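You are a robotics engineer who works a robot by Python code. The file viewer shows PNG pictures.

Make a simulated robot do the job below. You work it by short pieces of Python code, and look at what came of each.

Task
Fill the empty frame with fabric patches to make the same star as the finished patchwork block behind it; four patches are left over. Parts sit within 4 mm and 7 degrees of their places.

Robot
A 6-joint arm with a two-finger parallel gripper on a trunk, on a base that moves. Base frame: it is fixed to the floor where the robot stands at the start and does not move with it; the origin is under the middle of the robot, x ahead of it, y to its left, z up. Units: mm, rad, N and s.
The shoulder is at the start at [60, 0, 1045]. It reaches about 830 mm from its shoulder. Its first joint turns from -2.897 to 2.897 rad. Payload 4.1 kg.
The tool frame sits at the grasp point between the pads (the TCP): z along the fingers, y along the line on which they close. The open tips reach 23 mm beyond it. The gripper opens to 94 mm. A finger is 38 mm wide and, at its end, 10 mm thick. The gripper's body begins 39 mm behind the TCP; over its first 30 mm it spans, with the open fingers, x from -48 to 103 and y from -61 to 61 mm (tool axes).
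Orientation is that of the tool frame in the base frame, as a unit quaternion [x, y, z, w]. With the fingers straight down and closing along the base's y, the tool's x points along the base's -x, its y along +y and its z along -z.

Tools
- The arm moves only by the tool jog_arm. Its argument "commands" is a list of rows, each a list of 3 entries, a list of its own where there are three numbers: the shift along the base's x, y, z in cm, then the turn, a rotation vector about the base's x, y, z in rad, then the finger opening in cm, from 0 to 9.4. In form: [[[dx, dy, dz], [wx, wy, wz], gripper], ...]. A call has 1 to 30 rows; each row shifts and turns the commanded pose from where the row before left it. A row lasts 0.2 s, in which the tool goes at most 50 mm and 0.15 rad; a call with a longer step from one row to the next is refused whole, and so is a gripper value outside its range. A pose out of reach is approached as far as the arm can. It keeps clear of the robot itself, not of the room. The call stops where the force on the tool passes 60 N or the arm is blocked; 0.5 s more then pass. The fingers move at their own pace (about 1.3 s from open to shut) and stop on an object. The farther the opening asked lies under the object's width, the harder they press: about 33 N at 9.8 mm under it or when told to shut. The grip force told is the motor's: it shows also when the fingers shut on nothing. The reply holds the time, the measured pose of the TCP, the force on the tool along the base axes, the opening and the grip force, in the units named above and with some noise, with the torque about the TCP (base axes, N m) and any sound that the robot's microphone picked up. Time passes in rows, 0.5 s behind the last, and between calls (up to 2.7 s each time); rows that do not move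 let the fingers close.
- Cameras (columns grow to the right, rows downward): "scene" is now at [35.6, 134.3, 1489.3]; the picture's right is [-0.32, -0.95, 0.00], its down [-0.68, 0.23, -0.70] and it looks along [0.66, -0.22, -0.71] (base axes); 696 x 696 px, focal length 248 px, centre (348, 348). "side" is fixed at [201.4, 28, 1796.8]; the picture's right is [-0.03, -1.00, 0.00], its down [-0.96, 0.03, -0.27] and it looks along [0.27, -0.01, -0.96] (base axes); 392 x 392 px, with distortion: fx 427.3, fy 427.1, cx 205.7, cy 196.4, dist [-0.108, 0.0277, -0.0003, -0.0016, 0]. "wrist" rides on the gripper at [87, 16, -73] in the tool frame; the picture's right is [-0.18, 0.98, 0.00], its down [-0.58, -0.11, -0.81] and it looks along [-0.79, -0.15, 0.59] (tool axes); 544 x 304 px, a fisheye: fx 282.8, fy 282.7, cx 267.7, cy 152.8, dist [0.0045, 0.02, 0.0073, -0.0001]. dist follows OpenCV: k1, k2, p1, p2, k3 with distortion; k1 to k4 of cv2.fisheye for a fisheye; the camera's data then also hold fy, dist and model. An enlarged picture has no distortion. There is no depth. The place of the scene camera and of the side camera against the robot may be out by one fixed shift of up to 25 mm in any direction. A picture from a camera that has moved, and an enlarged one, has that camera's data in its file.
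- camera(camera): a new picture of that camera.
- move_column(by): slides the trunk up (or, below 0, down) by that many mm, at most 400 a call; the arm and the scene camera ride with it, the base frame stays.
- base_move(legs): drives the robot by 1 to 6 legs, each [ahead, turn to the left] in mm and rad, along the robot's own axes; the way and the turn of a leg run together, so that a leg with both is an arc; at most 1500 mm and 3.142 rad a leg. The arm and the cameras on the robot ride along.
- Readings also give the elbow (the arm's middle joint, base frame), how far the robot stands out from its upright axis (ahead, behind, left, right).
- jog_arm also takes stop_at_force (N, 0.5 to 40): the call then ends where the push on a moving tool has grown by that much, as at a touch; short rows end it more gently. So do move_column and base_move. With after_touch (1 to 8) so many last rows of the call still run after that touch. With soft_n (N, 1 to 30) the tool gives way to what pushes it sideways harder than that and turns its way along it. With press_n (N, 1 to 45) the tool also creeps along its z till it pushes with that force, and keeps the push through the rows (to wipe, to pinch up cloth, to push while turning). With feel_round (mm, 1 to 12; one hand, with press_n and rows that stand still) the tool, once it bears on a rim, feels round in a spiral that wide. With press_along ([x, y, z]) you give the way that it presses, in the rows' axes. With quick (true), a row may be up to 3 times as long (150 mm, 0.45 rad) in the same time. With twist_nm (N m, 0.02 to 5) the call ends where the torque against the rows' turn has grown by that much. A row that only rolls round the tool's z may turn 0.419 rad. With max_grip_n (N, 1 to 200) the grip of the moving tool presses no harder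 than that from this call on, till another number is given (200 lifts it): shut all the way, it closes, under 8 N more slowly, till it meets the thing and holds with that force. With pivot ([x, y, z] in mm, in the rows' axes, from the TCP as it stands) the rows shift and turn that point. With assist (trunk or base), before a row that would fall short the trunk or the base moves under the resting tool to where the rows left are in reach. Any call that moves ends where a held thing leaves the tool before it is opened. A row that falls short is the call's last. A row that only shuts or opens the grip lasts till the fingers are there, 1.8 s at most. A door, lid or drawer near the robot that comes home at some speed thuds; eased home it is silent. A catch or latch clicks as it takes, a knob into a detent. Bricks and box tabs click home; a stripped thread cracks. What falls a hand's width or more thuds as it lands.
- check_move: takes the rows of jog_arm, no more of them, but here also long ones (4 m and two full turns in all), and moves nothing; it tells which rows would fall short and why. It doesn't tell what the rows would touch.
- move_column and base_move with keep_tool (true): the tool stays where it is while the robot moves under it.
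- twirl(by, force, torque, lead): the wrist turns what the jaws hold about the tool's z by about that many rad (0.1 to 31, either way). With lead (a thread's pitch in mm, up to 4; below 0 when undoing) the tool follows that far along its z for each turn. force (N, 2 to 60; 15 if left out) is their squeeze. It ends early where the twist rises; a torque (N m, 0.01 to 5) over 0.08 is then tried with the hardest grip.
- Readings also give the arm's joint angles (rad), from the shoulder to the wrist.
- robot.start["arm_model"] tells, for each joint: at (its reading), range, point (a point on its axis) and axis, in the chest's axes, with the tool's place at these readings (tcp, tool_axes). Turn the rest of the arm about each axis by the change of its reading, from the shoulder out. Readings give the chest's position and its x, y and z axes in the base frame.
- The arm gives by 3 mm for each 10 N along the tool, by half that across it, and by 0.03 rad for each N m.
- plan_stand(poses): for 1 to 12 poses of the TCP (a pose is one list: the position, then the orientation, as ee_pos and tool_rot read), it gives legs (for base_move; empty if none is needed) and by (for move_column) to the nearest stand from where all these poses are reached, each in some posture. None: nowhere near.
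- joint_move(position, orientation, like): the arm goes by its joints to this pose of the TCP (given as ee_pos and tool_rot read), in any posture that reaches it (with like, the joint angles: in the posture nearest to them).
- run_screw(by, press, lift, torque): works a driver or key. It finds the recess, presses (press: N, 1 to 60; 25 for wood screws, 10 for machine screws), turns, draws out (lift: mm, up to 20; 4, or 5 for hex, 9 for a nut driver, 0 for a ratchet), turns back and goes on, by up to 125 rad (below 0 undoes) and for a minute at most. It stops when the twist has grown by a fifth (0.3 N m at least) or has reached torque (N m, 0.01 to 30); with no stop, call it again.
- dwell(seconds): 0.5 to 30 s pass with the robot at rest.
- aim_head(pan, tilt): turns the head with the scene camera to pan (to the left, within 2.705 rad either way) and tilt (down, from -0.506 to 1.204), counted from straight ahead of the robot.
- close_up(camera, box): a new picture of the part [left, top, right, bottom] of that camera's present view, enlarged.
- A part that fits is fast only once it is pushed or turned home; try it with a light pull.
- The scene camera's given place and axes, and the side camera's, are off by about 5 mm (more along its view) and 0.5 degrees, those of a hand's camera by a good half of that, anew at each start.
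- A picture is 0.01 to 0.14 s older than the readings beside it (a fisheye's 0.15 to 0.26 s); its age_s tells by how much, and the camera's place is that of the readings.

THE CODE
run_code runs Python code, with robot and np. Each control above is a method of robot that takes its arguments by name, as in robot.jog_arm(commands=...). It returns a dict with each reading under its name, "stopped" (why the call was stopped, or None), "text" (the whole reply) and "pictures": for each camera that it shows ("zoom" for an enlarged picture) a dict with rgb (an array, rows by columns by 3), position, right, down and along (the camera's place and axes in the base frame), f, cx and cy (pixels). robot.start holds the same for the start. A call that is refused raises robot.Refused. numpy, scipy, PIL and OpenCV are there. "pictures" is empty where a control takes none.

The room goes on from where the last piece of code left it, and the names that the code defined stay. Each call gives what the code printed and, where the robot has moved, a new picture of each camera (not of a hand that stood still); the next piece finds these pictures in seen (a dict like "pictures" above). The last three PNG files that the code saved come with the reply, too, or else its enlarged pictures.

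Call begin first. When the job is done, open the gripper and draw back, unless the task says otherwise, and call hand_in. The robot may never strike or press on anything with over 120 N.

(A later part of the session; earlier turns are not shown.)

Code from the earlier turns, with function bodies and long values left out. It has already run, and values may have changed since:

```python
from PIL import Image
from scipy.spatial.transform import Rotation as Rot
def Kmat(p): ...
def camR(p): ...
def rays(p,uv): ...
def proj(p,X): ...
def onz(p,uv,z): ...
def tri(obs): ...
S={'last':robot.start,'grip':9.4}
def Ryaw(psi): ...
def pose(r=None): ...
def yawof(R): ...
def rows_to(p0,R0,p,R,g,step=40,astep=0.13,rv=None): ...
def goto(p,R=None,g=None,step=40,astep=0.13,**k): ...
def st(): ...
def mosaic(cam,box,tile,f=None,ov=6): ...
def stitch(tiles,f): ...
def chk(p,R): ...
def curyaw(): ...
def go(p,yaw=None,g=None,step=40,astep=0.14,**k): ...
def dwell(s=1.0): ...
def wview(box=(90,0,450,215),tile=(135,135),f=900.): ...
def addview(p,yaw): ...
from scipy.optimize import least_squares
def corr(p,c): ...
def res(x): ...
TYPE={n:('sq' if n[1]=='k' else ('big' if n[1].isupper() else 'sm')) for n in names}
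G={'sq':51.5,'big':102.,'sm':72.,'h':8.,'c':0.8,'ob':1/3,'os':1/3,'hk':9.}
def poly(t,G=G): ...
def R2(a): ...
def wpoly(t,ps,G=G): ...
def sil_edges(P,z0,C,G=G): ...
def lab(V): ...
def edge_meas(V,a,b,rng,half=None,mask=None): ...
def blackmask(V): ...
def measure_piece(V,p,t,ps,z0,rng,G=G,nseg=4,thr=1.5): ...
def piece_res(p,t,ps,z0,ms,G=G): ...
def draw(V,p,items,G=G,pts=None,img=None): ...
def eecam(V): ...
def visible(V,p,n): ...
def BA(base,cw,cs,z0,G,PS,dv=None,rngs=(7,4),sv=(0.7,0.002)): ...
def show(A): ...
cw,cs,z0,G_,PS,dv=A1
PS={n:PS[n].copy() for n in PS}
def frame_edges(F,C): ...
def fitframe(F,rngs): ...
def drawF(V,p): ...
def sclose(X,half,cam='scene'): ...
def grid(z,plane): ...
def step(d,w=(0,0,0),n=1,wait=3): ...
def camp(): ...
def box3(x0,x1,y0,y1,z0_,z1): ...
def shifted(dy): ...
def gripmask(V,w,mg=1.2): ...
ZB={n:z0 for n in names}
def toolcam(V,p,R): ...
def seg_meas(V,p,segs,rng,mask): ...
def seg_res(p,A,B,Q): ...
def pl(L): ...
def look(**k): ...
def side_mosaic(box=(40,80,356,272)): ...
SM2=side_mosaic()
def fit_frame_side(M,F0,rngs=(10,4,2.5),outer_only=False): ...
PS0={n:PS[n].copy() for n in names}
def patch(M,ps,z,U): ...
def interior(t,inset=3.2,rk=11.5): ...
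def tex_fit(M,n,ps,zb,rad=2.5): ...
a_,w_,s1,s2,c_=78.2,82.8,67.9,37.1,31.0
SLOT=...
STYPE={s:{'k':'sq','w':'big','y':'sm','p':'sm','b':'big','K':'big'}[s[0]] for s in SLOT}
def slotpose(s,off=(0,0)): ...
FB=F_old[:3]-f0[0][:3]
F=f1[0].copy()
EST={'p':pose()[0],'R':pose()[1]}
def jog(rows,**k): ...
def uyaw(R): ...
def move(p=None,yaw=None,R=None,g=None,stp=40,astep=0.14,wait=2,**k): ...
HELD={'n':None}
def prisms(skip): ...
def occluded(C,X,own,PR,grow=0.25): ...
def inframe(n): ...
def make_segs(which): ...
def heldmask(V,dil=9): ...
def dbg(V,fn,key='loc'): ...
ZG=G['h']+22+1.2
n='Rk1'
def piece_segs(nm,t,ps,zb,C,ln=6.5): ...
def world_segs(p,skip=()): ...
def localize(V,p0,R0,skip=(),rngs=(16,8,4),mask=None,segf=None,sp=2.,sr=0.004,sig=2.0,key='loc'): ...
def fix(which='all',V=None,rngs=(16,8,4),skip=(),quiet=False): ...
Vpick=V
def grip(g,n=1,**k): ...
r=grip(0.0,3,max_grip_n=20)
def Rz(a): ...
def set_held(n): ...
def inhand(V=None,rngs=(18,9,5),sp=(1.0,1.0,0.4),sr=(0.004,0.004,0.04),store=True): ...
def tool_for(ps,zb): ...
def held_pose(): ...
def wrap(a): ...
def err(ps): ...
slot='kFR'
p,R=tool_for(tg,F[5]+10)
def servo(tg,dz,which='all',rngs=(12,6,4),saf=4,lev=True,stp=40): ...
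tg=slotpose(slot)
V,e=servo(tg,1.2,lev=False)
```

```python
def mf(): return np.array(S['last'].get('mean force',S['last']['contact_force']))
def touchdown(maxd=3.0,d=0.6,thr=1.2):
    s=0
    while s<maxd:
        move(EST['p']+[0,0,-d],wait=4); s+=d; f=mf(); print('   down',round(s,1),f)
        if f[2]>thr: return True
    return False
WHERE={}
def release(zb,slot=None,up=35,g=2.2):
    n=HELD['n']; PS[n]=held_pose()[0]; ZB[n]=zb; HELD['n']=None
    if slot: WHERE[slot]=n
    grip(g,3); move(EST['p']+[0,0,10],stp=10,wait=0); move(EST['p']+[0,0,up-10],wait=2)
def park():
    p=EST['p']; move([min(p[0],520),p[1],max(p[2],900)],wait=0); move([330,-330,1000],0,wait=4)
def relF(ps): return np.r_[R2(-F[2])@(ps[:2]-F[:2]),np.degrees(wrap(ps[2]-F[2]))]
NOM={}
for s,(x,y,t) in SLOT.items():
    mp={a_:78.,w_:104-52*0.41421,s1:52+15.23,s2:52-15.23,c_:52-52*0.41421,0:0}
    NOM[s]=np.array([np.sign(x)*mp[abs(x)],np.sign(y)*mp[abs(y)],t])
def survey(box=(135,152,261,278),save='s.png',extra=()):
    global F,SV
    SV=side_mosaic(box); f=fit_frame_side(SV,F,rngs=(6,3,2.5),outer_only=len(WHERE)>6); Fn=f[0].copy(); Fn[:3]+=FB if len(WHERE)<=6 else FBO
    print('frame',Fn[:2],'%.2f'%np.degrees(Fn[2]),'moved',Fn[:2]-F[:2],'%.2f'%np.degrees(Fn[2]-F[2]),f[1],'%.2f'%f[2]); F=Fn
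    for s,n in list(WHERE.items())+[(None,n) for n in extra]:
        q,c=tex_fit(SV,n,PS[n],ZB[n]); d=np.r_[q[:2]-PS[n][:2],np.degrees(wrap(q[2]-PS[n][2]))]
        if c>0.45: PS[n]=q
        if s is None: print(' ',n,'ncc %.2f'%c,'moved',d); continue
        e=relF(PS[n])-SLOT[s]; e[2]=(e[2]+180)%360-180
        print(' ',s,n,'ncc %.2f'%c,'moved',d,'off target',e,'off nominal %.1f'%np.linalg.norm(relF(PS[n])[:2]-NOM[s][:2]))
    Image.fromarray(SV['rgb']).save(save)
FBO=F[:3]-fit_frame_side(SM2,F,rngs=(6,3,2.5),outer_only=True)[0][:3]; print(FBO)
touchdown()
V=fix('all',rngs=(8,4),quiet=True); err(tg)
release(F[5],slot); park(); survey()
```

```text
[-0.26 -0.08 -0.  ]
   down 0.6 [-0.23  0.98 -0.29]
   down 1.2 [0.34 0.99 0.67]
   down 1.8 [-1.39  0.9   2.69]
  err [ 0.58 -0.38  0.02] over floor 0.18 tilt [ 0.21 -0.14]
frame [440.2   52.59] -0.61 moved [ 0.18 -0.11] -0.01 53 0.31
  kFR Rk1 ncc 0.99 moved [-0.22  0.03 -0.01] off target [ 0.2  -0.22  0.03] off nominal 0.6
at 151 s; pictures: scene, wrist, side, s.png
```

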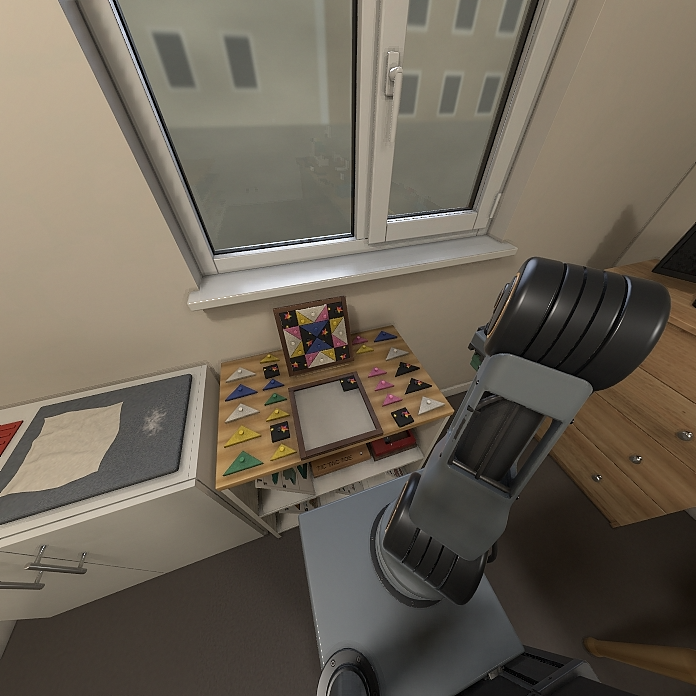

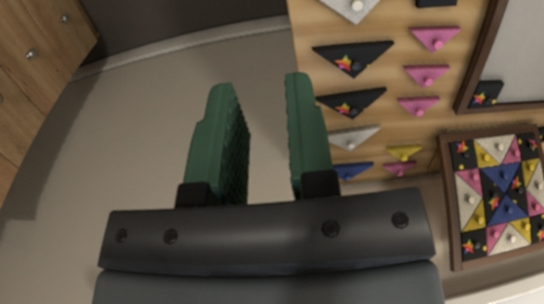

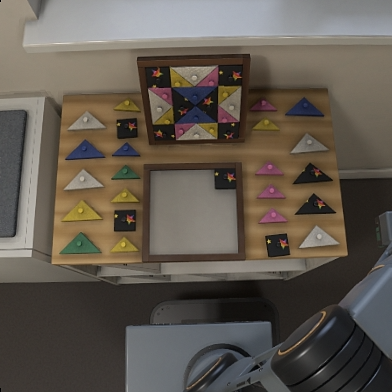

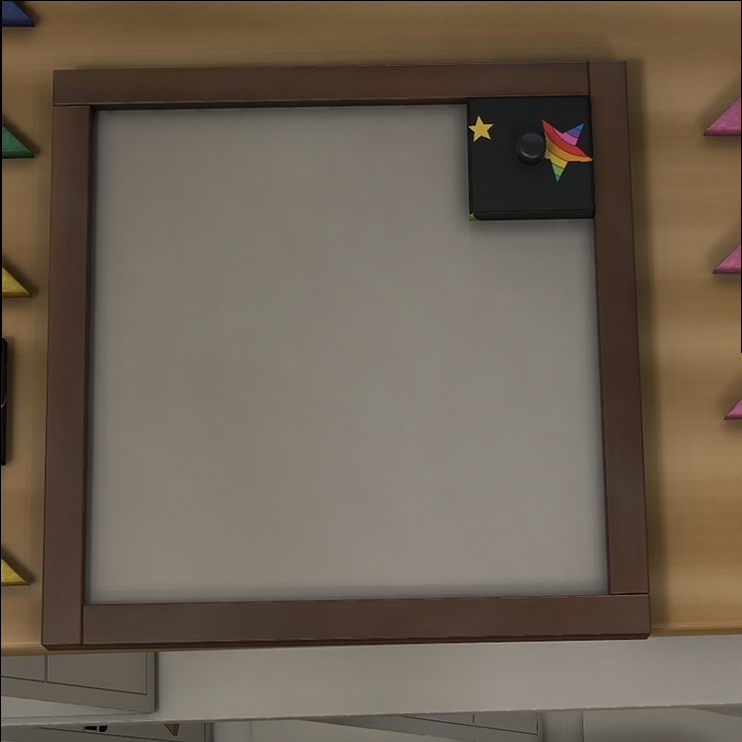

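```python
def sep(P,Q):
    "signed gap between convex polygons (separating-axis bound)"
    best=-1e9
    for A,B in ((P,Q),(Q,P)):
        e=np.roll(A,-1,0)-A; n=np.c_[e[:,1],-e[:,0]]/np.linalg.norm(e,axis=1)[:,None]
        best=max(best,((B@n.T).min(0)-(A*n).sum(1)).max())
    return best
def gaps(t,ps,skip=None):
    P=wpoly(t,ps); out={'frame':F[3]/2-abs((P-F[:2])@R2(F[2])).max()}
    for s,n in WHERE.items():
        if n!=skip:
            g=sep(P,wpoly(TYPE[n],PS[n]))
            if g<8: out[s]=g
    return out
def entry(slot,cap=2.4):
    t=STYPE[slot]; g=np.arange(-5,5.01,0.25)
    def sc(o): return min(cap,min(gaps(t,slotpose(slot,o)).values()))-0.08*np.hypot(*o)
    o=max([(a,b) for a in g for b in g],key=sc); c=min(gaps(t,slotpose(slot,o)).values()); print('entry',slot,np.array(o),'clearance %.2f'%c); return np.array(o),c
def good(V,nmin=12,key='loc',med=2.0):
    L=V[key]; ok=(abs(L['r'])<2.5).sum()>=nmin and np.median(abs(L['r']))<med
    if not ok: dbg(V,'bad.png',key); raise RuntimeError('poor fit')
def pick(n,yaw,via=True):
    zb=ZB[n]; c=PS[n][:2]
    if via: move(np.r_[c,zb+ZG+60],yaw,g=2.4,wait=0)
    move(np.r_[c,zb+ZG+18],yaw,g=2.4,wait=5)
    V=fix('all',rngs=(25,12,6,4),quiet=True); pl(V['loc']); good(V)
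    r=move(np.r_[c,zb+ZG+3],yaw,wait=4,stop_at_force=4); assert not r['stopped']
    V=fix('all',rngs=(12,6,4),quiet=True); pl(V['loc']); good(V,8,med=2.5)
    r=move(np.r_[c,zb+ZG],wait=4,stop_at_force=4); assert not r['stopped']
    V=fix('all',rngs=(12,6,4),quiet=True); pl(V['loc']); good(V,8,med=2.5)
    dz=EST['p'][2]-zb-ZG
    if dz>0.8 or mf()[2]>1.0:
        move(EST['p']-[0,0,dz if mf()[2]<=1 else -0.8],wait=4,stop_at_force=4); V=fix('all',rngs=(12,6,4),quiet=True); pl(V['loc'])
    r=grip(0.0,3,max_grip_n=20); print('  grip',r['width'],r['grasp_force'],mf()); assert 9<r['width']<13.5
    set_held(n)
    move(EST['p']+[0,0,6],stp=6,wait=0); move(EST['p']+[0,0,39],wait=4)
    V=inhand(); dbg(V,'a.png','hand'); good(V,10,'hand'); S['Vh']=V
def hover(slot,off=None):
    if off is None: off,c=entry(slot)
    tg=slotpose(slot,off); S['off']=off
    y=np.degrees(uyaw(EST['R'])); dy=np.degrees(tg[2]-held_pose()[0][2]); dy=(dy+180)%360-180
    if 'turn' in S and S['turn'] is not None: dy+=360*np.round((S['turn']-dy)/360); S['turn']=None
    p,R=tool_for(tg,F[5]+34)
    move(p,y+dy,R=R,wait=5)
    V=fix('all',rngs=(25,12,6,4),quiet=True); pl(V['loc']); good(V); err(tg)
    V,e=servo(tg,14.0); good(V); dbg(V,'b.png'); return V,e
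def lower(slot,tol=0.7):
    off=S['off']; tg=slotpose(slot,off); t=STYPE[slot]
    for i in range(6):
        h,zb,_=held_pose(); c=min(gaps(t,h).values()); e=np.r_[h[:2]-tg[:2],np.degrees(wrap(h[2]-tg[2]))]
        if (np.hypot(*e[:2])<tol or c>1.6) and abs(e[2])<0.5 and zb-F[5]<15.5: break
        V,e=servo(tg,13.2,lev=False); good(V)
    else: raise RuntimeError('no convergence')
    print('  clearance now %.2f'%c)
    r=move(EST['p']-[0,0,zb-F[5]-8.0],wait=3,stop_at_force=3,stp=3); print('  F',mf())
    assert not r['stopped'] and np.linalg.norm(mf())<2.0
    V=fix('all',rngs=(12,6,4),quiet=True); pl(V['loc']); good(V); err(tg)
    V,e=servo(slotpose(slot,off*0.7),1.6,lev=False,stp=4); good(V); assert not S['last']['stopped'] and mf()[2]<2.5
    return V
def seat(slot,tol=0.45):
    tg=slotpose(slot); t=STYPE[slot]; V=None
    for i in range(4):
        h,zb,_=held_pose(); e=np.r_[h[:2]-tg[:2],np.degrees(wrap(h[2]-tg[2]))]
        if np.hypot(*e[:2])<tol and abs(e[2])<0.4: break
        k=0.7 if np.hypot(*e[:2])>1.0 else 1.0
        V,e=servo(np.r_[h[:2]+k*(tg[:2]-h[:2]),tg[2]],max(0.9,min(1.6,zb-F[5])),lev=False); good(V)
    ok=touchdown(3.6)
    V=fix('all',rngs=(10,5,4),quiet=True); pl(V['loc']); err(tg); dbg(V,'b.png')
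    h,zb,_=held_pose(); print('  gaps',{k:round(float(v),2) for k,v in gaps(t,h).items()})
    assert ok and abs(zb-F[5])<1.5
    release(F[5],slot)
def put(slot,turn=None):
    S['turn']=turn; hover(slot); lower(slot); seat(slot)
pick('Rk2',0); put('kNR'); park(); survey()
```

```text
loc [ 352.13 -144.82  833.15] yaw 0.02 tilt [-0.13 -0.02] n 90 in 72 med 0.81 sd [0.12 0.11 0.12]
  loc [ 352.04 -145.61  819.14] yaw 0.01 tilt [-0.1  -0.01] n 74 in 54 med 0.72 sd [0.12 0.11 0.13]
  loc [ 352.05 -144.89  816.77] yaw -0.01 tilt [-0.1  -0.01] n 68 in 48 med 0.87 sd [0.12 0.13 0.13]
  grip 11.1 16.5 [-0.15 -0.07  0.15]
  in hand: change [-0.8  -0.2  -0.02] [ 0.02 -0.04  0.09] p [-0.62  0.07 34.81] n 29 in 29 med 0.04 sd [0.17 0.11 0.22] [0.21 0.22 0.2 ]
entry kNR [2. 2.] clearance 2.49
  loc [363.32 -22.52 861.02] yaw -94.76 tilt [0.23 0.08] n 57 in 56 med 0.28 sd [0.14 0.28 0.26]
  err [ 0.18 -0.34  0.12] over floor 32.91 tilt [-0.21 -0.02]
  F [-0.22, 0.03, 0.07]
  loc [362.37 -22.11 842.28] yaw -94.75 tilt [ 0.14 -0.32] n 52 in 50 med 0.38 sd [0.13 0.29 0.22]
  err [-0.82 -0.18  0.13] over floor 14.17 tilt [-0.11  0.38]
  clearance now 1.62
  F [-0.16 -0.24  0.  ]
  loc [362.97 -22.61 836.3 ] yaw -94.77 tilt [ 0.14 -0.33] n 49 in 46 med 0.34 sd [0.13 0.29 0.22]
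  err [-0.22 -0.69  0.11] over floor 8.19 tilt [-0.12  0.39]
  F [-0.27, -0.18, -0.34]
  loc [362.73 -22.34 830.23] yaw -95.32 tilt [ 0.06 -0.25] n 48 in 46 med 0.38 sd [0.13 0.29 0.21]
  err [ 0.1   0.23 -0.45] over floor 2.12 tilt [-0.04  0.31]
  F [0.07, -0.29, -0.17]
  loc [361.35 -23.08 828.94] yaw -94.75 tilt [ 0.06 -0.4 ] n 48 in 46 med 0.32 sd [0.13 0.29 0.2 ]
  err [-0.32  0.29  0.12] over floor 0.83 tilt [-0.03  0.46]
  F [0.17, -0.08, -0.21]
  loc [361.02 -23.91 828.89] yaw -94.76 tilt [ 0.06 -0.4 ] n 48 in 46 med 0.35 sd [0.13 0.29 0.21]
  err [-0.19 -0.05  0.12] over floor 0.79 tilt [-0.04  0.46]
   down 0.6 [-0.12  0.08  0.29]
   down 1.2 [-0.11  0.02  2.29]
  loc [360.88 -24.36 828.  ] yaw -94.62 tilt [ 0.06 -0.41] n 48 in 45 med 0.19 sd [0.12 0.29 0.2 ]
  err [-0.33 -0.51  0.25] over floor -0.10 tilt [-0.04  0.47]
  gaps {'frame': -0.13}
frame [440.21  52.59] -0.60 moved [ 0.01 -0.  ] 0.01 50 0.33
  kFR Rk1 ncc 0.99 moved [0.   0.   0.01] off target [ 0.18 -0.23  0.03] off nominal 0.6
  kNR Rk2 ncc 0.99 moved [0.02 0.99 0.04] off target [-0.34  0.49  0.28] off nominal 0.6
at 179 s; pictures: scene, wrist, side, a.png, b.png, s.png
```

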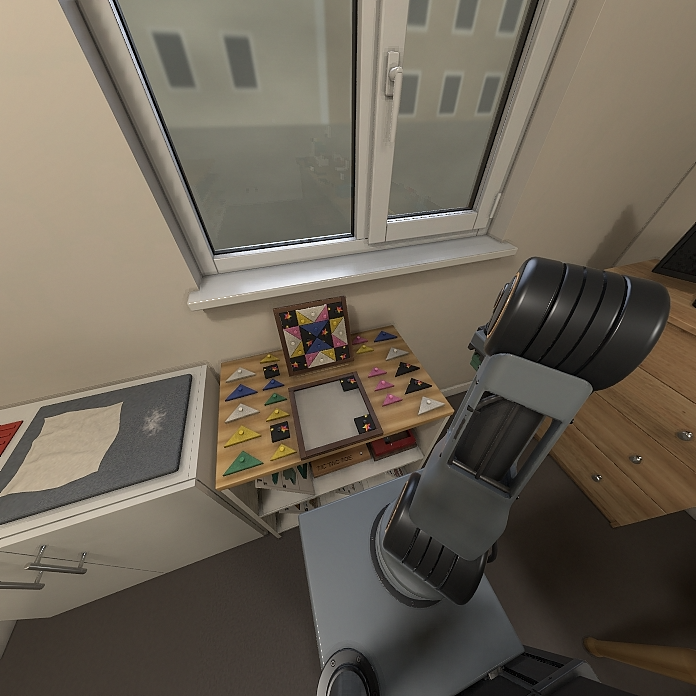

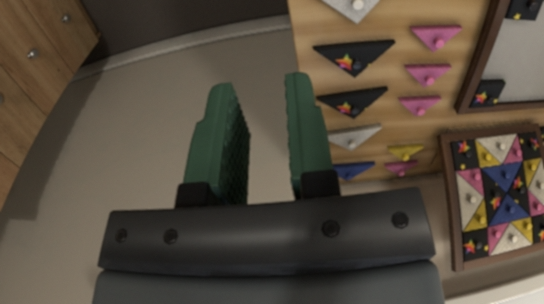

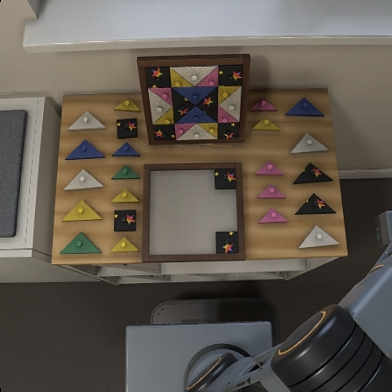

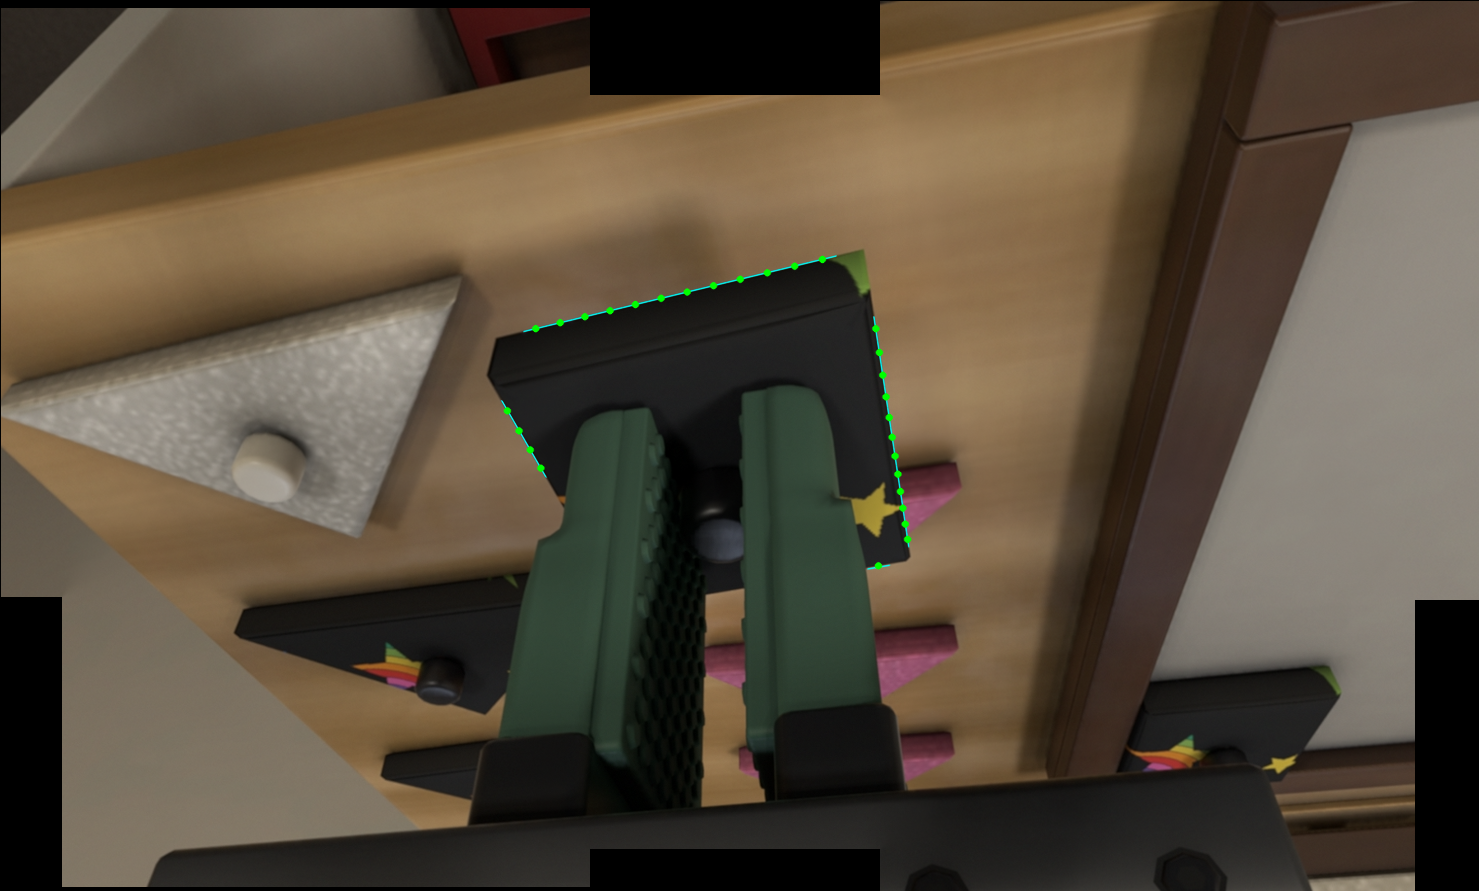

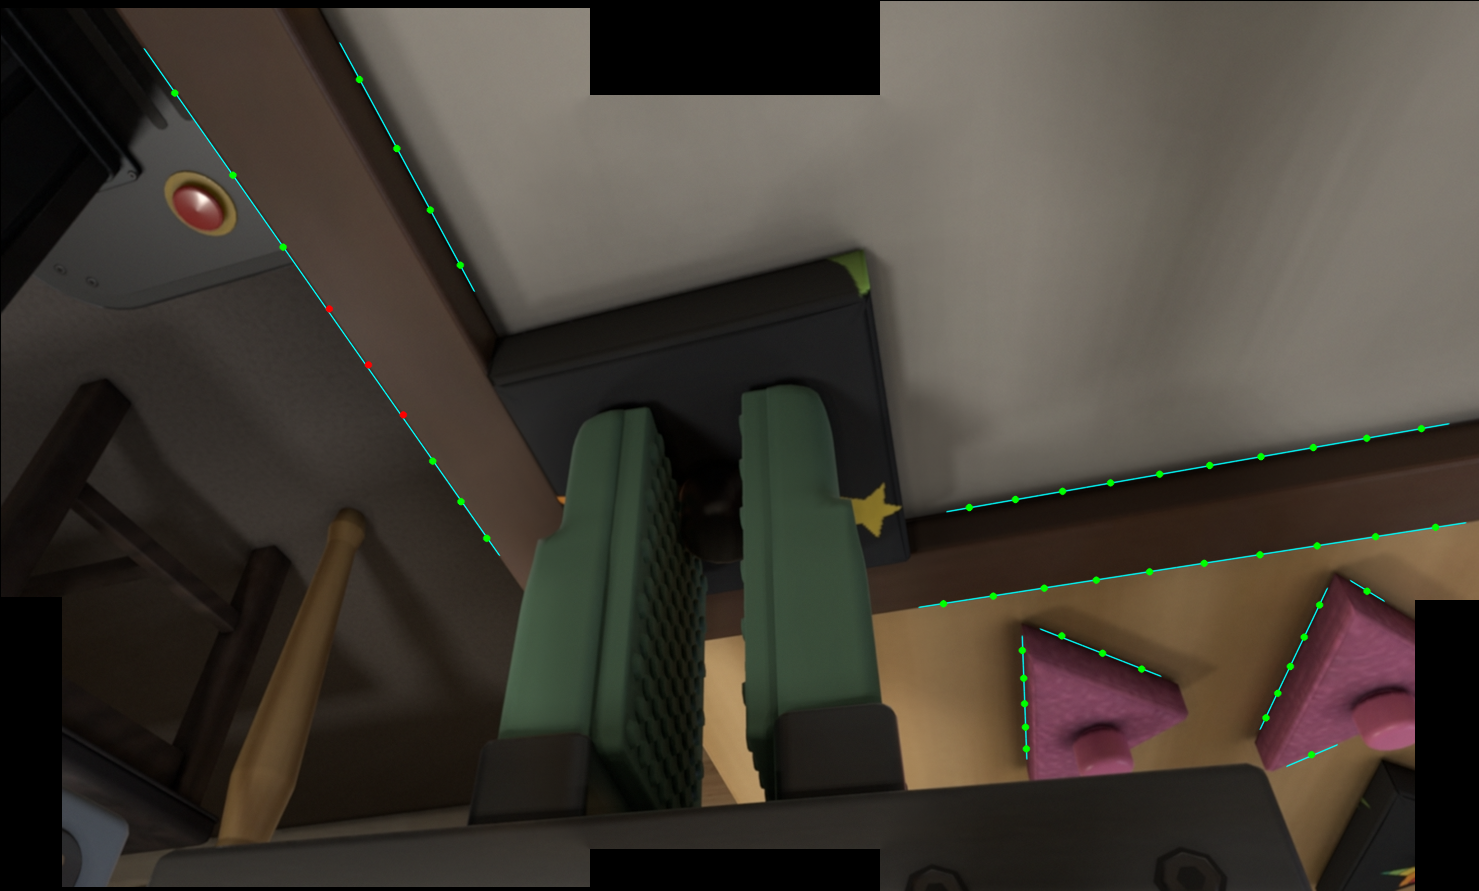

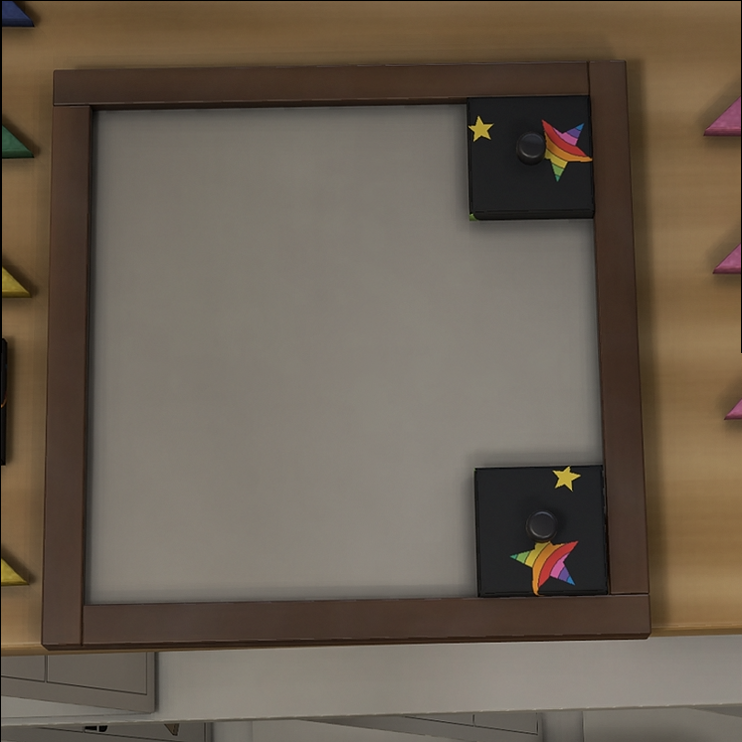

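```python
HELD.update(n='Rk1',p=np.array([0.51,-0.11,33.59]),R=Rz(-PS0['Rk1'][2])*Vpick['loc']['R']); inhand(Vpick,store=False); HELD['n']=None
def pick(n,yaw,via=True):
    zb=ZB[n]; c=PS[n][:2]
    if via: move(np.r_[c,zb+ZG+60],yaw,g=2.4,wait=0)
    move(np.r_[c,zb+ZG+18],yaw,g=2.4,wait=5)
    V=fix('all',rngs=(25,12,6,4),quiet=True); pl(V['loc']); good(V)
    r=move(np.r_[c,zb+ZG+3],yaw,wait=4,stop_at_force=4); assert not r['stopped']
    V=fix('all',rngs=(12,6,4),quiet=True); pl(V['loc']); good(V,8,med=2.5)
    r=move(np.r_[c,zb+ZG],wait=4,stop_at_force=4); assert not r['stopped']
    V=fix('all',rngs=(12,6,4),quiet=True); pl(V['loc']); good(V,8,med=2.5)
    dz=EST['p'][2]-zb-ZG
    if dz>0.6 or mf()[2]>1.0:
        move(EST['p']-[0,0,dz if mf()[2]<=1 else -0.8],wait=4,stop_at_force=4); V=fix('all',rngs=(12,6,4),quiet=True); pl(V['loc'])
    S['Vpick']=V
    r=grip(0.0,3,max_grip_n=20); print('  grip',r['width'],r['grasp_force'],mf()); assert 9<r['width']<13.5
    set_held(n); print('  before grip:',end=''); inhand(V,store=False)
    move(EST['p']+[0,0,6],stp=6,wait=0); move(EST['p']+[0,0,39],wait=4)
    V=inhand(); dbg(V,'a.png','hand'); good(V,10,'hand'); S['Vh']=V
def release(zb,slot=None,up=35,g=2.2,check=True):
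    n=HELD['n']; PS[n]=held_pose()[0]; ZB[n]=zb
    if slot: WHERE[slot]=n
    if check: S['Va']=wview(); print('  before release',end=''); inhand(S['Va'],store=False,rngs=(8,5))
    grip(g,3)
    if check:
        V=wview(); S['Vb']=V; print('  after release',end=''); inhand(V,store=False,rngs=(10,5)); fix('all',V=V,rngs=(10,5,4),quiet=True); pl(V['loc'])
    HELD['n']=None
    move(EST['p']+[0,0,10],stp=10,wait=0); move(EST['p']+[0,0,up-10],wait=2)
move([430,50,960],-45,wait=0)
pick('Lk2',-90); put('kNL',turn=180); park(); survey()
Image.fromarray(S['Vb']['rgb']).save('a.png')
```

```text
in hand: change [-0.11 -0.07  0.15] [-0.01 -0.01  0.03] p [ 0.4  -0.18 33.74] n 21 in 21 med 0.05 sd [0.16 0.15 0.24] [0.23 0.2  0.31]
  loc [425.02 217.8  832.56] yaw -90.25 tilt [-0.14 -0.01] n 102 in 77 med 0.59 sd [0.08 0.1  0.11]
  loc [422.17 216.91 818.83] yaw -89.86 tilt [-0.06  0.25] n 91 in 69 med 0.74 sd [0.08 0.1  0.1 ]
  loc [422.45 217.91 816.75] yaw -89.87 tilt [-0.07  0.24] n 87 in 61 med 0.76 sd [0.08 0.11 0.11]
  loc [422.44 217.96 815.64] yaw -89.86 tilt [-0.06  0.24] n 86 in 63 med 0.77 sd [0.08 0.11 0.11]
  grip 11.0 19.3 [ 0.04 -0.08  0.18]
  before grip:  in hand: change [-0.05 -0.17 -0.07] [ 0.08 -0.    0.04] p [-0.42  0.01 33.65] n 22 in 21 med 0.09 sd [0.13 0.18 0.26] [0.21 0.23 0.3 ]
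  in hand: change [0.45 0.56 0.05] [ 0.02  0.   -0.02] p [ 0.09  0.73 33.76] n 29 in 29 med 0.06 sd [0.11 0.17 0.21] [0.23 0.21 0.21]
entry kNL [ 2. -2.] clearance 2.49
  loc [363.4  127.69 860.87] yaw 89.20 tilt [ 0.17 -0.16] n 52 in 47 med 0.29 sd [0.13 0.27 0.26]
  err [-1.25 -1.11 -0.35] over floor 33.81 tilt [-0.11 -0.1 ]
  F [-0.06, 0.01, -0.12]
  loc [364.21 128.62 841.08] yaw 89.68 tilt [ 0.16 -0.  ] n 49 in 43 med 0.30 sd [0.12 0.26 0.23]
  err [-0.45 -0.09  0.13] over floor 14.02 tilt [-0.1  -0.25]
  clearance now 1.99
  F [-0.16 -0.07  0.06]
  loc [364.4  129.56 835.4 ] yaw 89.69 tilt [ 0.16 -0.  ] n 47 in 40 med 0.32 sd [0.11 0.27 0.23]
  err [-0.26  0.85  0.14] over floor 8.34 tilt [-0.1  -0.25]
  F [0.05, -0.09, -0.03]
  loc [364.29 129.67 828.95] yaw 89.68 tilt [ 0.16 -0.01] n 42 in 35 med 0.40 sd [0.12 0.33 0.27]
  err [0.22 0.35 0.13] over floor 1.89 tilt [-0.1  -0.25]
  F [0.11, -0.07, -0.09]
  loc [363.36 130.04 827.92] yaw 89.67 tilt [ 0.16 -0.01] n 42 in 35 med 0.41 sd [0.12 0.33 0.27]
  err [ 0.2  -0.38  0.13] over floor 0.87 tilt [-0.1  -0.25]
  F [0.25, 0.17, -0.17]
  loc [362.41 130.64 827.66] yaw 89.67 tilt [ 0.17 -0.  ] n 43 in 36 med 0.43 sd [0.12 0.35 0.29]
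  err [-0.27 -0.09  0.13] over floor 0.60 tilt [-0.11 -0.25]
   down 0.6 [ 0.35 -0.2  -0.25]
   down 1.2 [-0.05 -0.21  1.31]
  loc [363.31 130.37 826.95] yaw 89.67 tilt [ 0.17 -0.  ] n 42 in 35 med 0.46 sd [0.12 0.35 0.28]
  err [ 0.63 -0.36  0.13] over floor -0.11 tilt [-0.11 -0.25]
  gaps {'frame': 0.79}
  before release  in hand: change [-0.67 -0.66 -0.95] [-0.08 -0.06  0.03] p [-0.58  0.07 32.82] n 29 in 24 med 0.16 sd [0.12 0.19 0.26] [0.23 0.22 0.22]
  after release  in hand: change [-0.78 -0.02  0.06] [-0.02  0.02 -0.02] p [-0.69  0.72 33.82] n 21 in 20 med 0.06 sd [0.13 0.2  0.31] [0.21 0.23 0.3 ]
  loc [363.45 130.23 827.24] yaw 89.18 tilt [ 0.09 -0.09] n 38 in 33 med 0.46 sd [0.12 0.36 0.29]
frame [440.23  52.58] -0.61 moved [ 0.02 -0.01] -0.01 50 0.30
  kFR Rk1 ncc 0.99 moved [-0.  0. -0.] off target [ 0.16 -0.21  0.03] off nominal 0.5
  kNR Rk2 ncc 0.99 moved [0. 0. 0.] off target [-0.35  0.49  0.29] off nominal 0.6
  kNL Lk2 ncc 0.99 moved [ 0.39 -0.43 -0.42] off target [ 0.99 -0.78 -0.29] off nominal 1.0
at 213 s; pictures: scene, wrist, side, b.png, s.png, a.png
```

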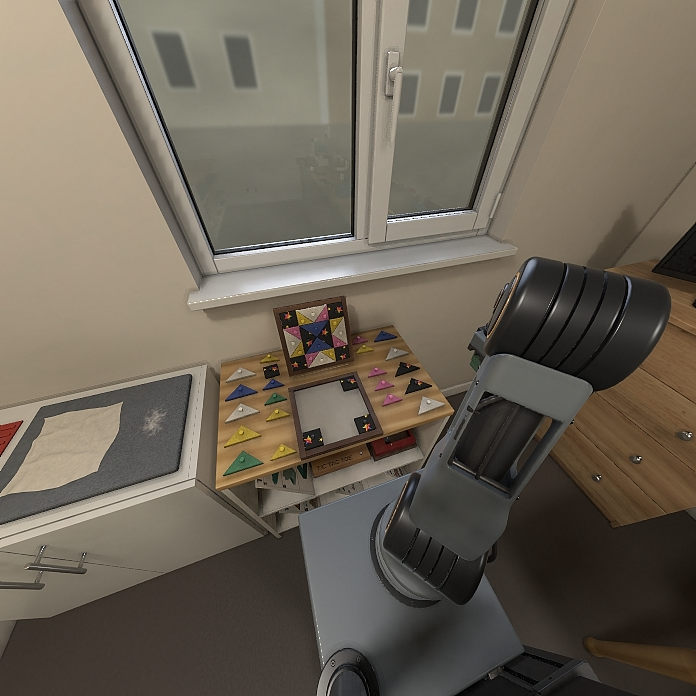

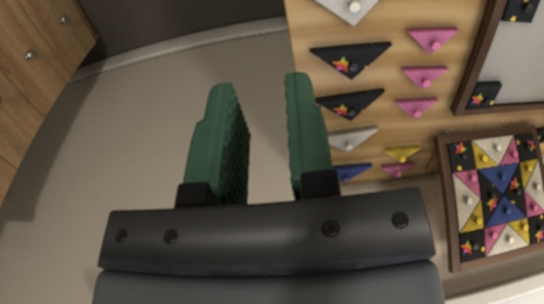

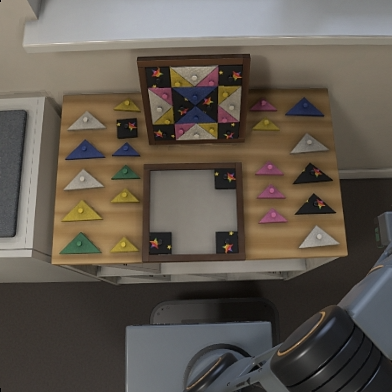

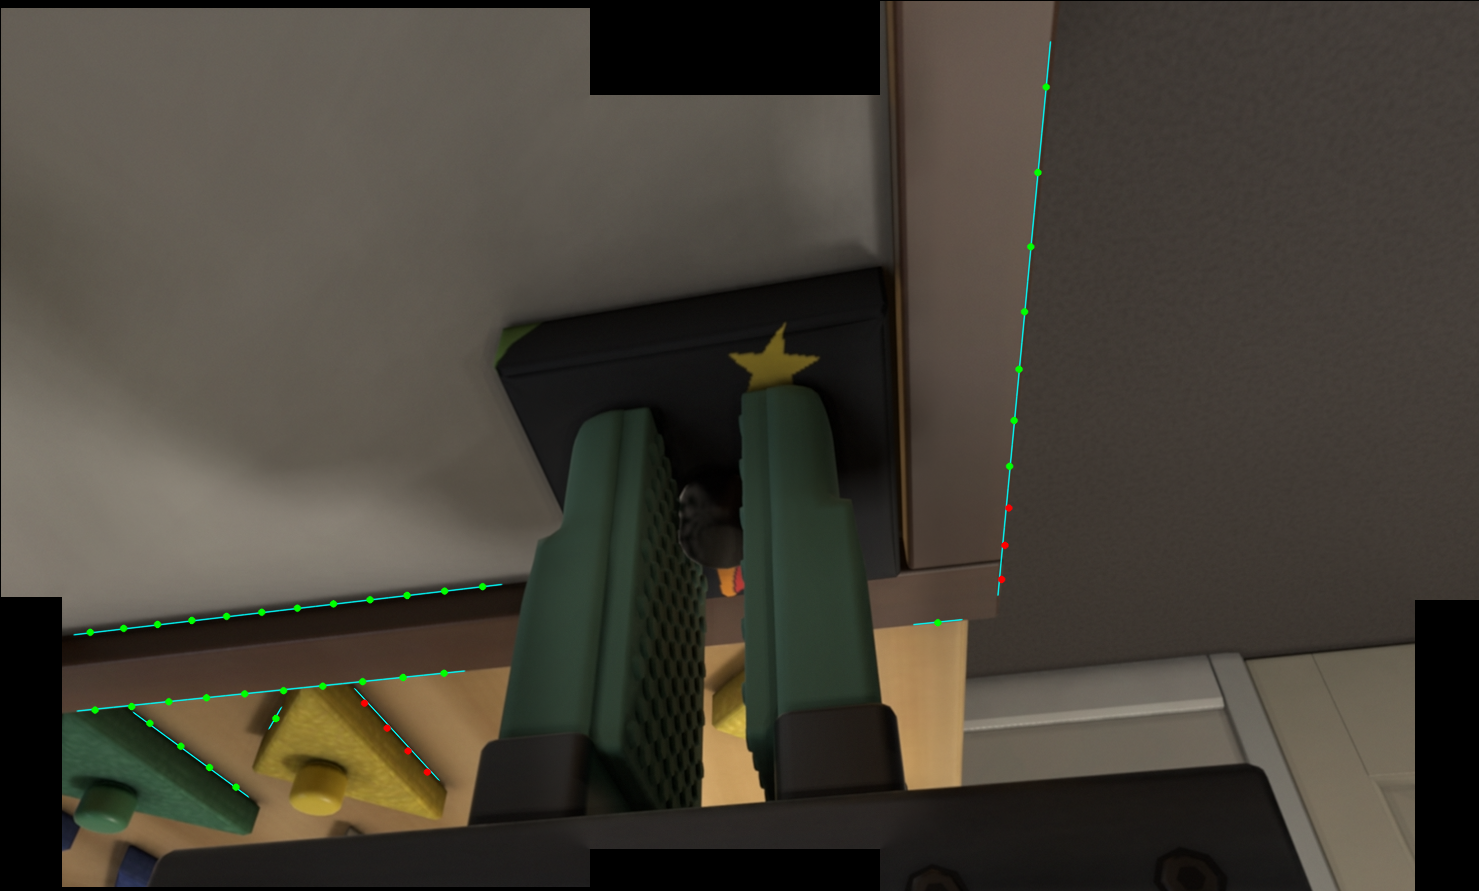

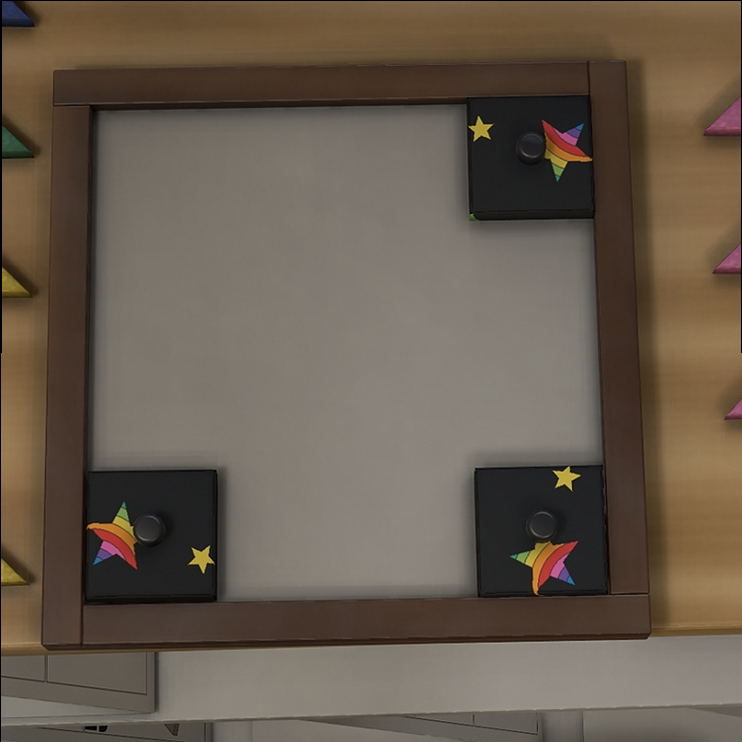

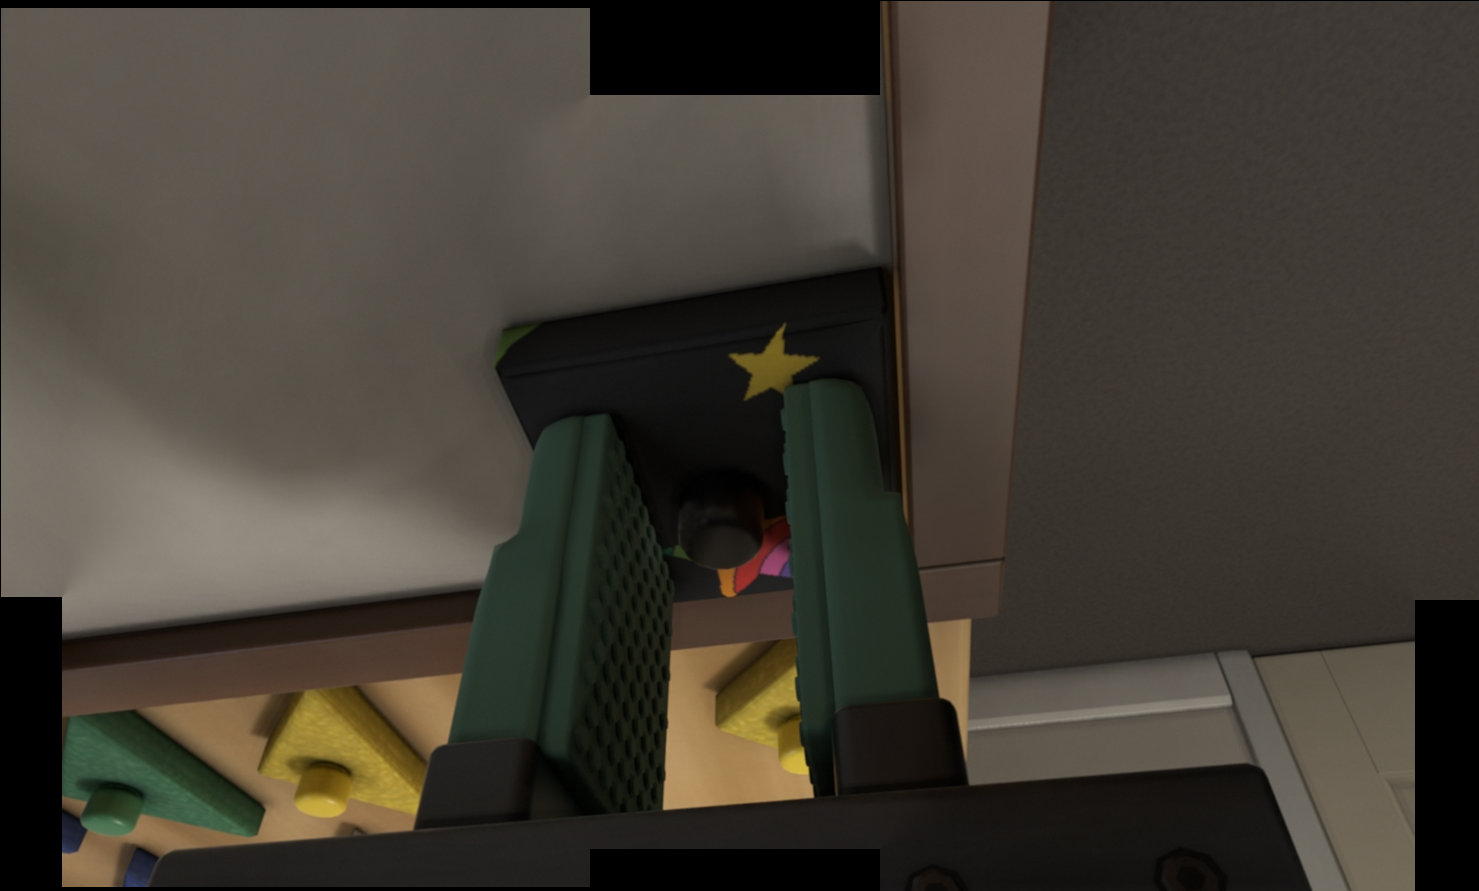

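```python
def final(slot,cap=0.55):
    t=STYPE[slot]; g=np.arange(-2.5,2.51,0.125)
    def sc(o):
        G_=gaps(t,slotpose(slot,o)); G_['frame']+=0.25; return min(cap,min(G_.values()))-0.1*np.hypot(*o)
    o=np.array(max([(a,b) for a in g for b in g],key=sc)); print('final offset',o); return o
def seat(slot,tol=0.45,off=None):
    tg=slotpose(slot,final(slot) if off is None else off); t=STYPE[slot]; V=None
    for i in range(4):
        h,zb,_=held_pose(); e=np.r_[h[:2]-tg[:2],np.degrees(wrap(h[2]-tg[2]))]
        if np.hypot(*e[:2])<tol+0.5 and abs(e[2])<0.6: break
        k=0.75 if np.hypot(*e[:2])>1.0 else 1.0
        V,e=servo(np.r_[h[:2]+k*(tg[:2]-h[:2]),tg[2]],max(0.9,min(1.6,zb-F[5])),lev=False); good(V)
    for i in range(4):
        V,e=servo(tg,0.0,lev=False); good(V); zb=held_pose()[1]-F[5]
        if np.hypot(*e[:2])<tol+0.1*i and abs(e[2])<0.6 and (zb<0.45 or mf()[2]>1): break
    dbg(V,'b.png')
    h,zb,_=held_pose(); print('  gaps',{k:round(float(v),2) for k,v in gaps(t,h).items()},'F',mf())
    assert abs(zb-F[5])<1.2
    release(F[5],slot,check=False)
pick('RW2',0); put('wN'); park(); survey()
```

```text
loc [ 363.83 -242.17  835.69] yaw 0.21 tilt [-0.11  0.02] n 45 in 44 med 0.47 sd [0.2  0.18 0.27]
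  loc [ 366.56 -243.31  818.76] yaw 0.30 tilt [-0.1   0.04] n 34 in 33 med 0.37 sd [0.22 0.21 0.29]
  loc [ 368.57 -243.68  815.2 ] yaw 0.35 tilt [-0.1   0.01] n 32 in 26 med 0.38 sd [0.23 0.27 0.32]
  grip 11.1 20.1 [-0.17 -0.22  0.23]
  before grip:  in hand: change [-0.18 -0.42 -0.38] [ 0.01  0.09 -0.77] p [ 1.45 -0.85 32.89] n 36 in 23 med 0.99 sd [0.19 0.21 0.21] [0.23 0.21 0.2 ]
  in hand: change [-0.34  0.65 -0.33] [ 0.04 -0.01 -0.01] p [ 1.29  0.22 32.94] n 41 in 40 med 0.09 sd [0.17 0.18 0.19] [0.22 0.22 0.18]
entry wN [ 0.75 -0.25] clearance 1.28
  loc [359.02  50.41 858.78] yaw -4.17 tilt [0.1  0.24] n 128 in 98 med 0.59 sd [0.1  0.14 0.11]
  err [-0.35 -2.89 -0.48] over floor 32.54 tilt [-0.18 -0.18]
  F [-0.19, -0.01, -0.17]
  loc [360.51  54.   840.01] yaw -3.65 tilt [0.03 0.24] n 111 in 87 med 0.48 sd [0.09 0.15 0.1 ]
  err [1.11 0.69 0.04] over floor 13.77 tilt [-0.12 -0.18]
  F [0.07, -0.26, -0.11]
  loc [360.18  53.12 839.93] yaw -3.66 tilt [0.03 0.23] n 108 in 85 med 0.52 sd [0.09 0.15 0.1 ]
  err [ 0.78 -0.2   0.03] over floor 13.68 tilt [-0.11 -0.17]
  F [-0.05, 0.21, -0.08]
  loc [359.21  53.49 839.84] yaw -3.66 tilt [0.03 0.24] n 109 in 84 med 0.54 sd [0.09 0.15 0.1 ]
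  err [-0.19  0.17  0.03] over floor 13.59 tilt [-0.12 -0.18]
  clearance now 1.12
  F [-0.01 -0.37  0.02]
  loc [358.32  56.11 834.56] yaw -3.61 tilt [0.07 0.21] n 97 in 72 med 0.51 sd [0.08 0.16 0.1 ]
  err [-1.05  2.79  0.08] over floor 8.31 tilt [-0.16 -0.16]
  F [0.07, -0.05, -0.4]
  loc [358.76  53.62 826.92] yaw -3.52 tilt [ 0.03 -0.24] n 87 in 72 med 0.50 sd [0.08 0.16 0.1 ]
  err [-0.42 -0.05  0.17] over floor 0.68 tilt [-0.11  0.3 ]
final offset [0. 0.]
STOPPED stopped in row 3: the force on the tool changed by as much as was asked; the commanded pose now lies on the row's line, as far along as the tool got
  F [-0.29, 0.12, 1.14]
  loc [359.19  53.7  826.5 ] yaw -3.54 tilt [ 0.03 -0.23] n 85 in 70 med 0.48 sd [0.08 0.16 0.11]
  err [ 0.54 -0.14  0.15] over floor 0.25 tilt [-0.12  0.29]
  F [0.21, 0.54, 0.47]
  loc [359.16  53.72 826.46] yaw -3.54 tilt [ 0.03 -0.23] n 85 in 71 med 0.48 sd [0.08 0.16 0.1 ]
  err [ 0.5  -0.13  0.15] over floor 0.21 tilt [-0.12  0.29]
  gaps {'frame': 0.96, 'kNR': 1.35, 'kNL': 1.43} F [0.21 0.54 0.47]
frame [440.26  52.61] -0.65 moved [0.03 0.03] -0.04 46 0.28
  kFR Rk1 ncc 0.99 moved [0. 0. 0.] off target [ 0.19 -0.17  0.08] off nominal 0.5
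  kNR Rk2 ncc 0.99 moved [-0. -0.  0.] off target [-0.33  0.41  0.33] off nominal 0.6
  kNL Lk2 ncc 0.99 moved [ 0.48  0.68 -0.16] off target [ 1.38 -0.18 -0.41] off nominal 1.2
  wN RW2 ncc 0.98 moved [-0.17 -0.02  0.11] off target [ 0.3  -0.24  0.31] off nominal 0.2
at 240 s; pictures: scene, wrist, side, a.png, b.png, s.png
```

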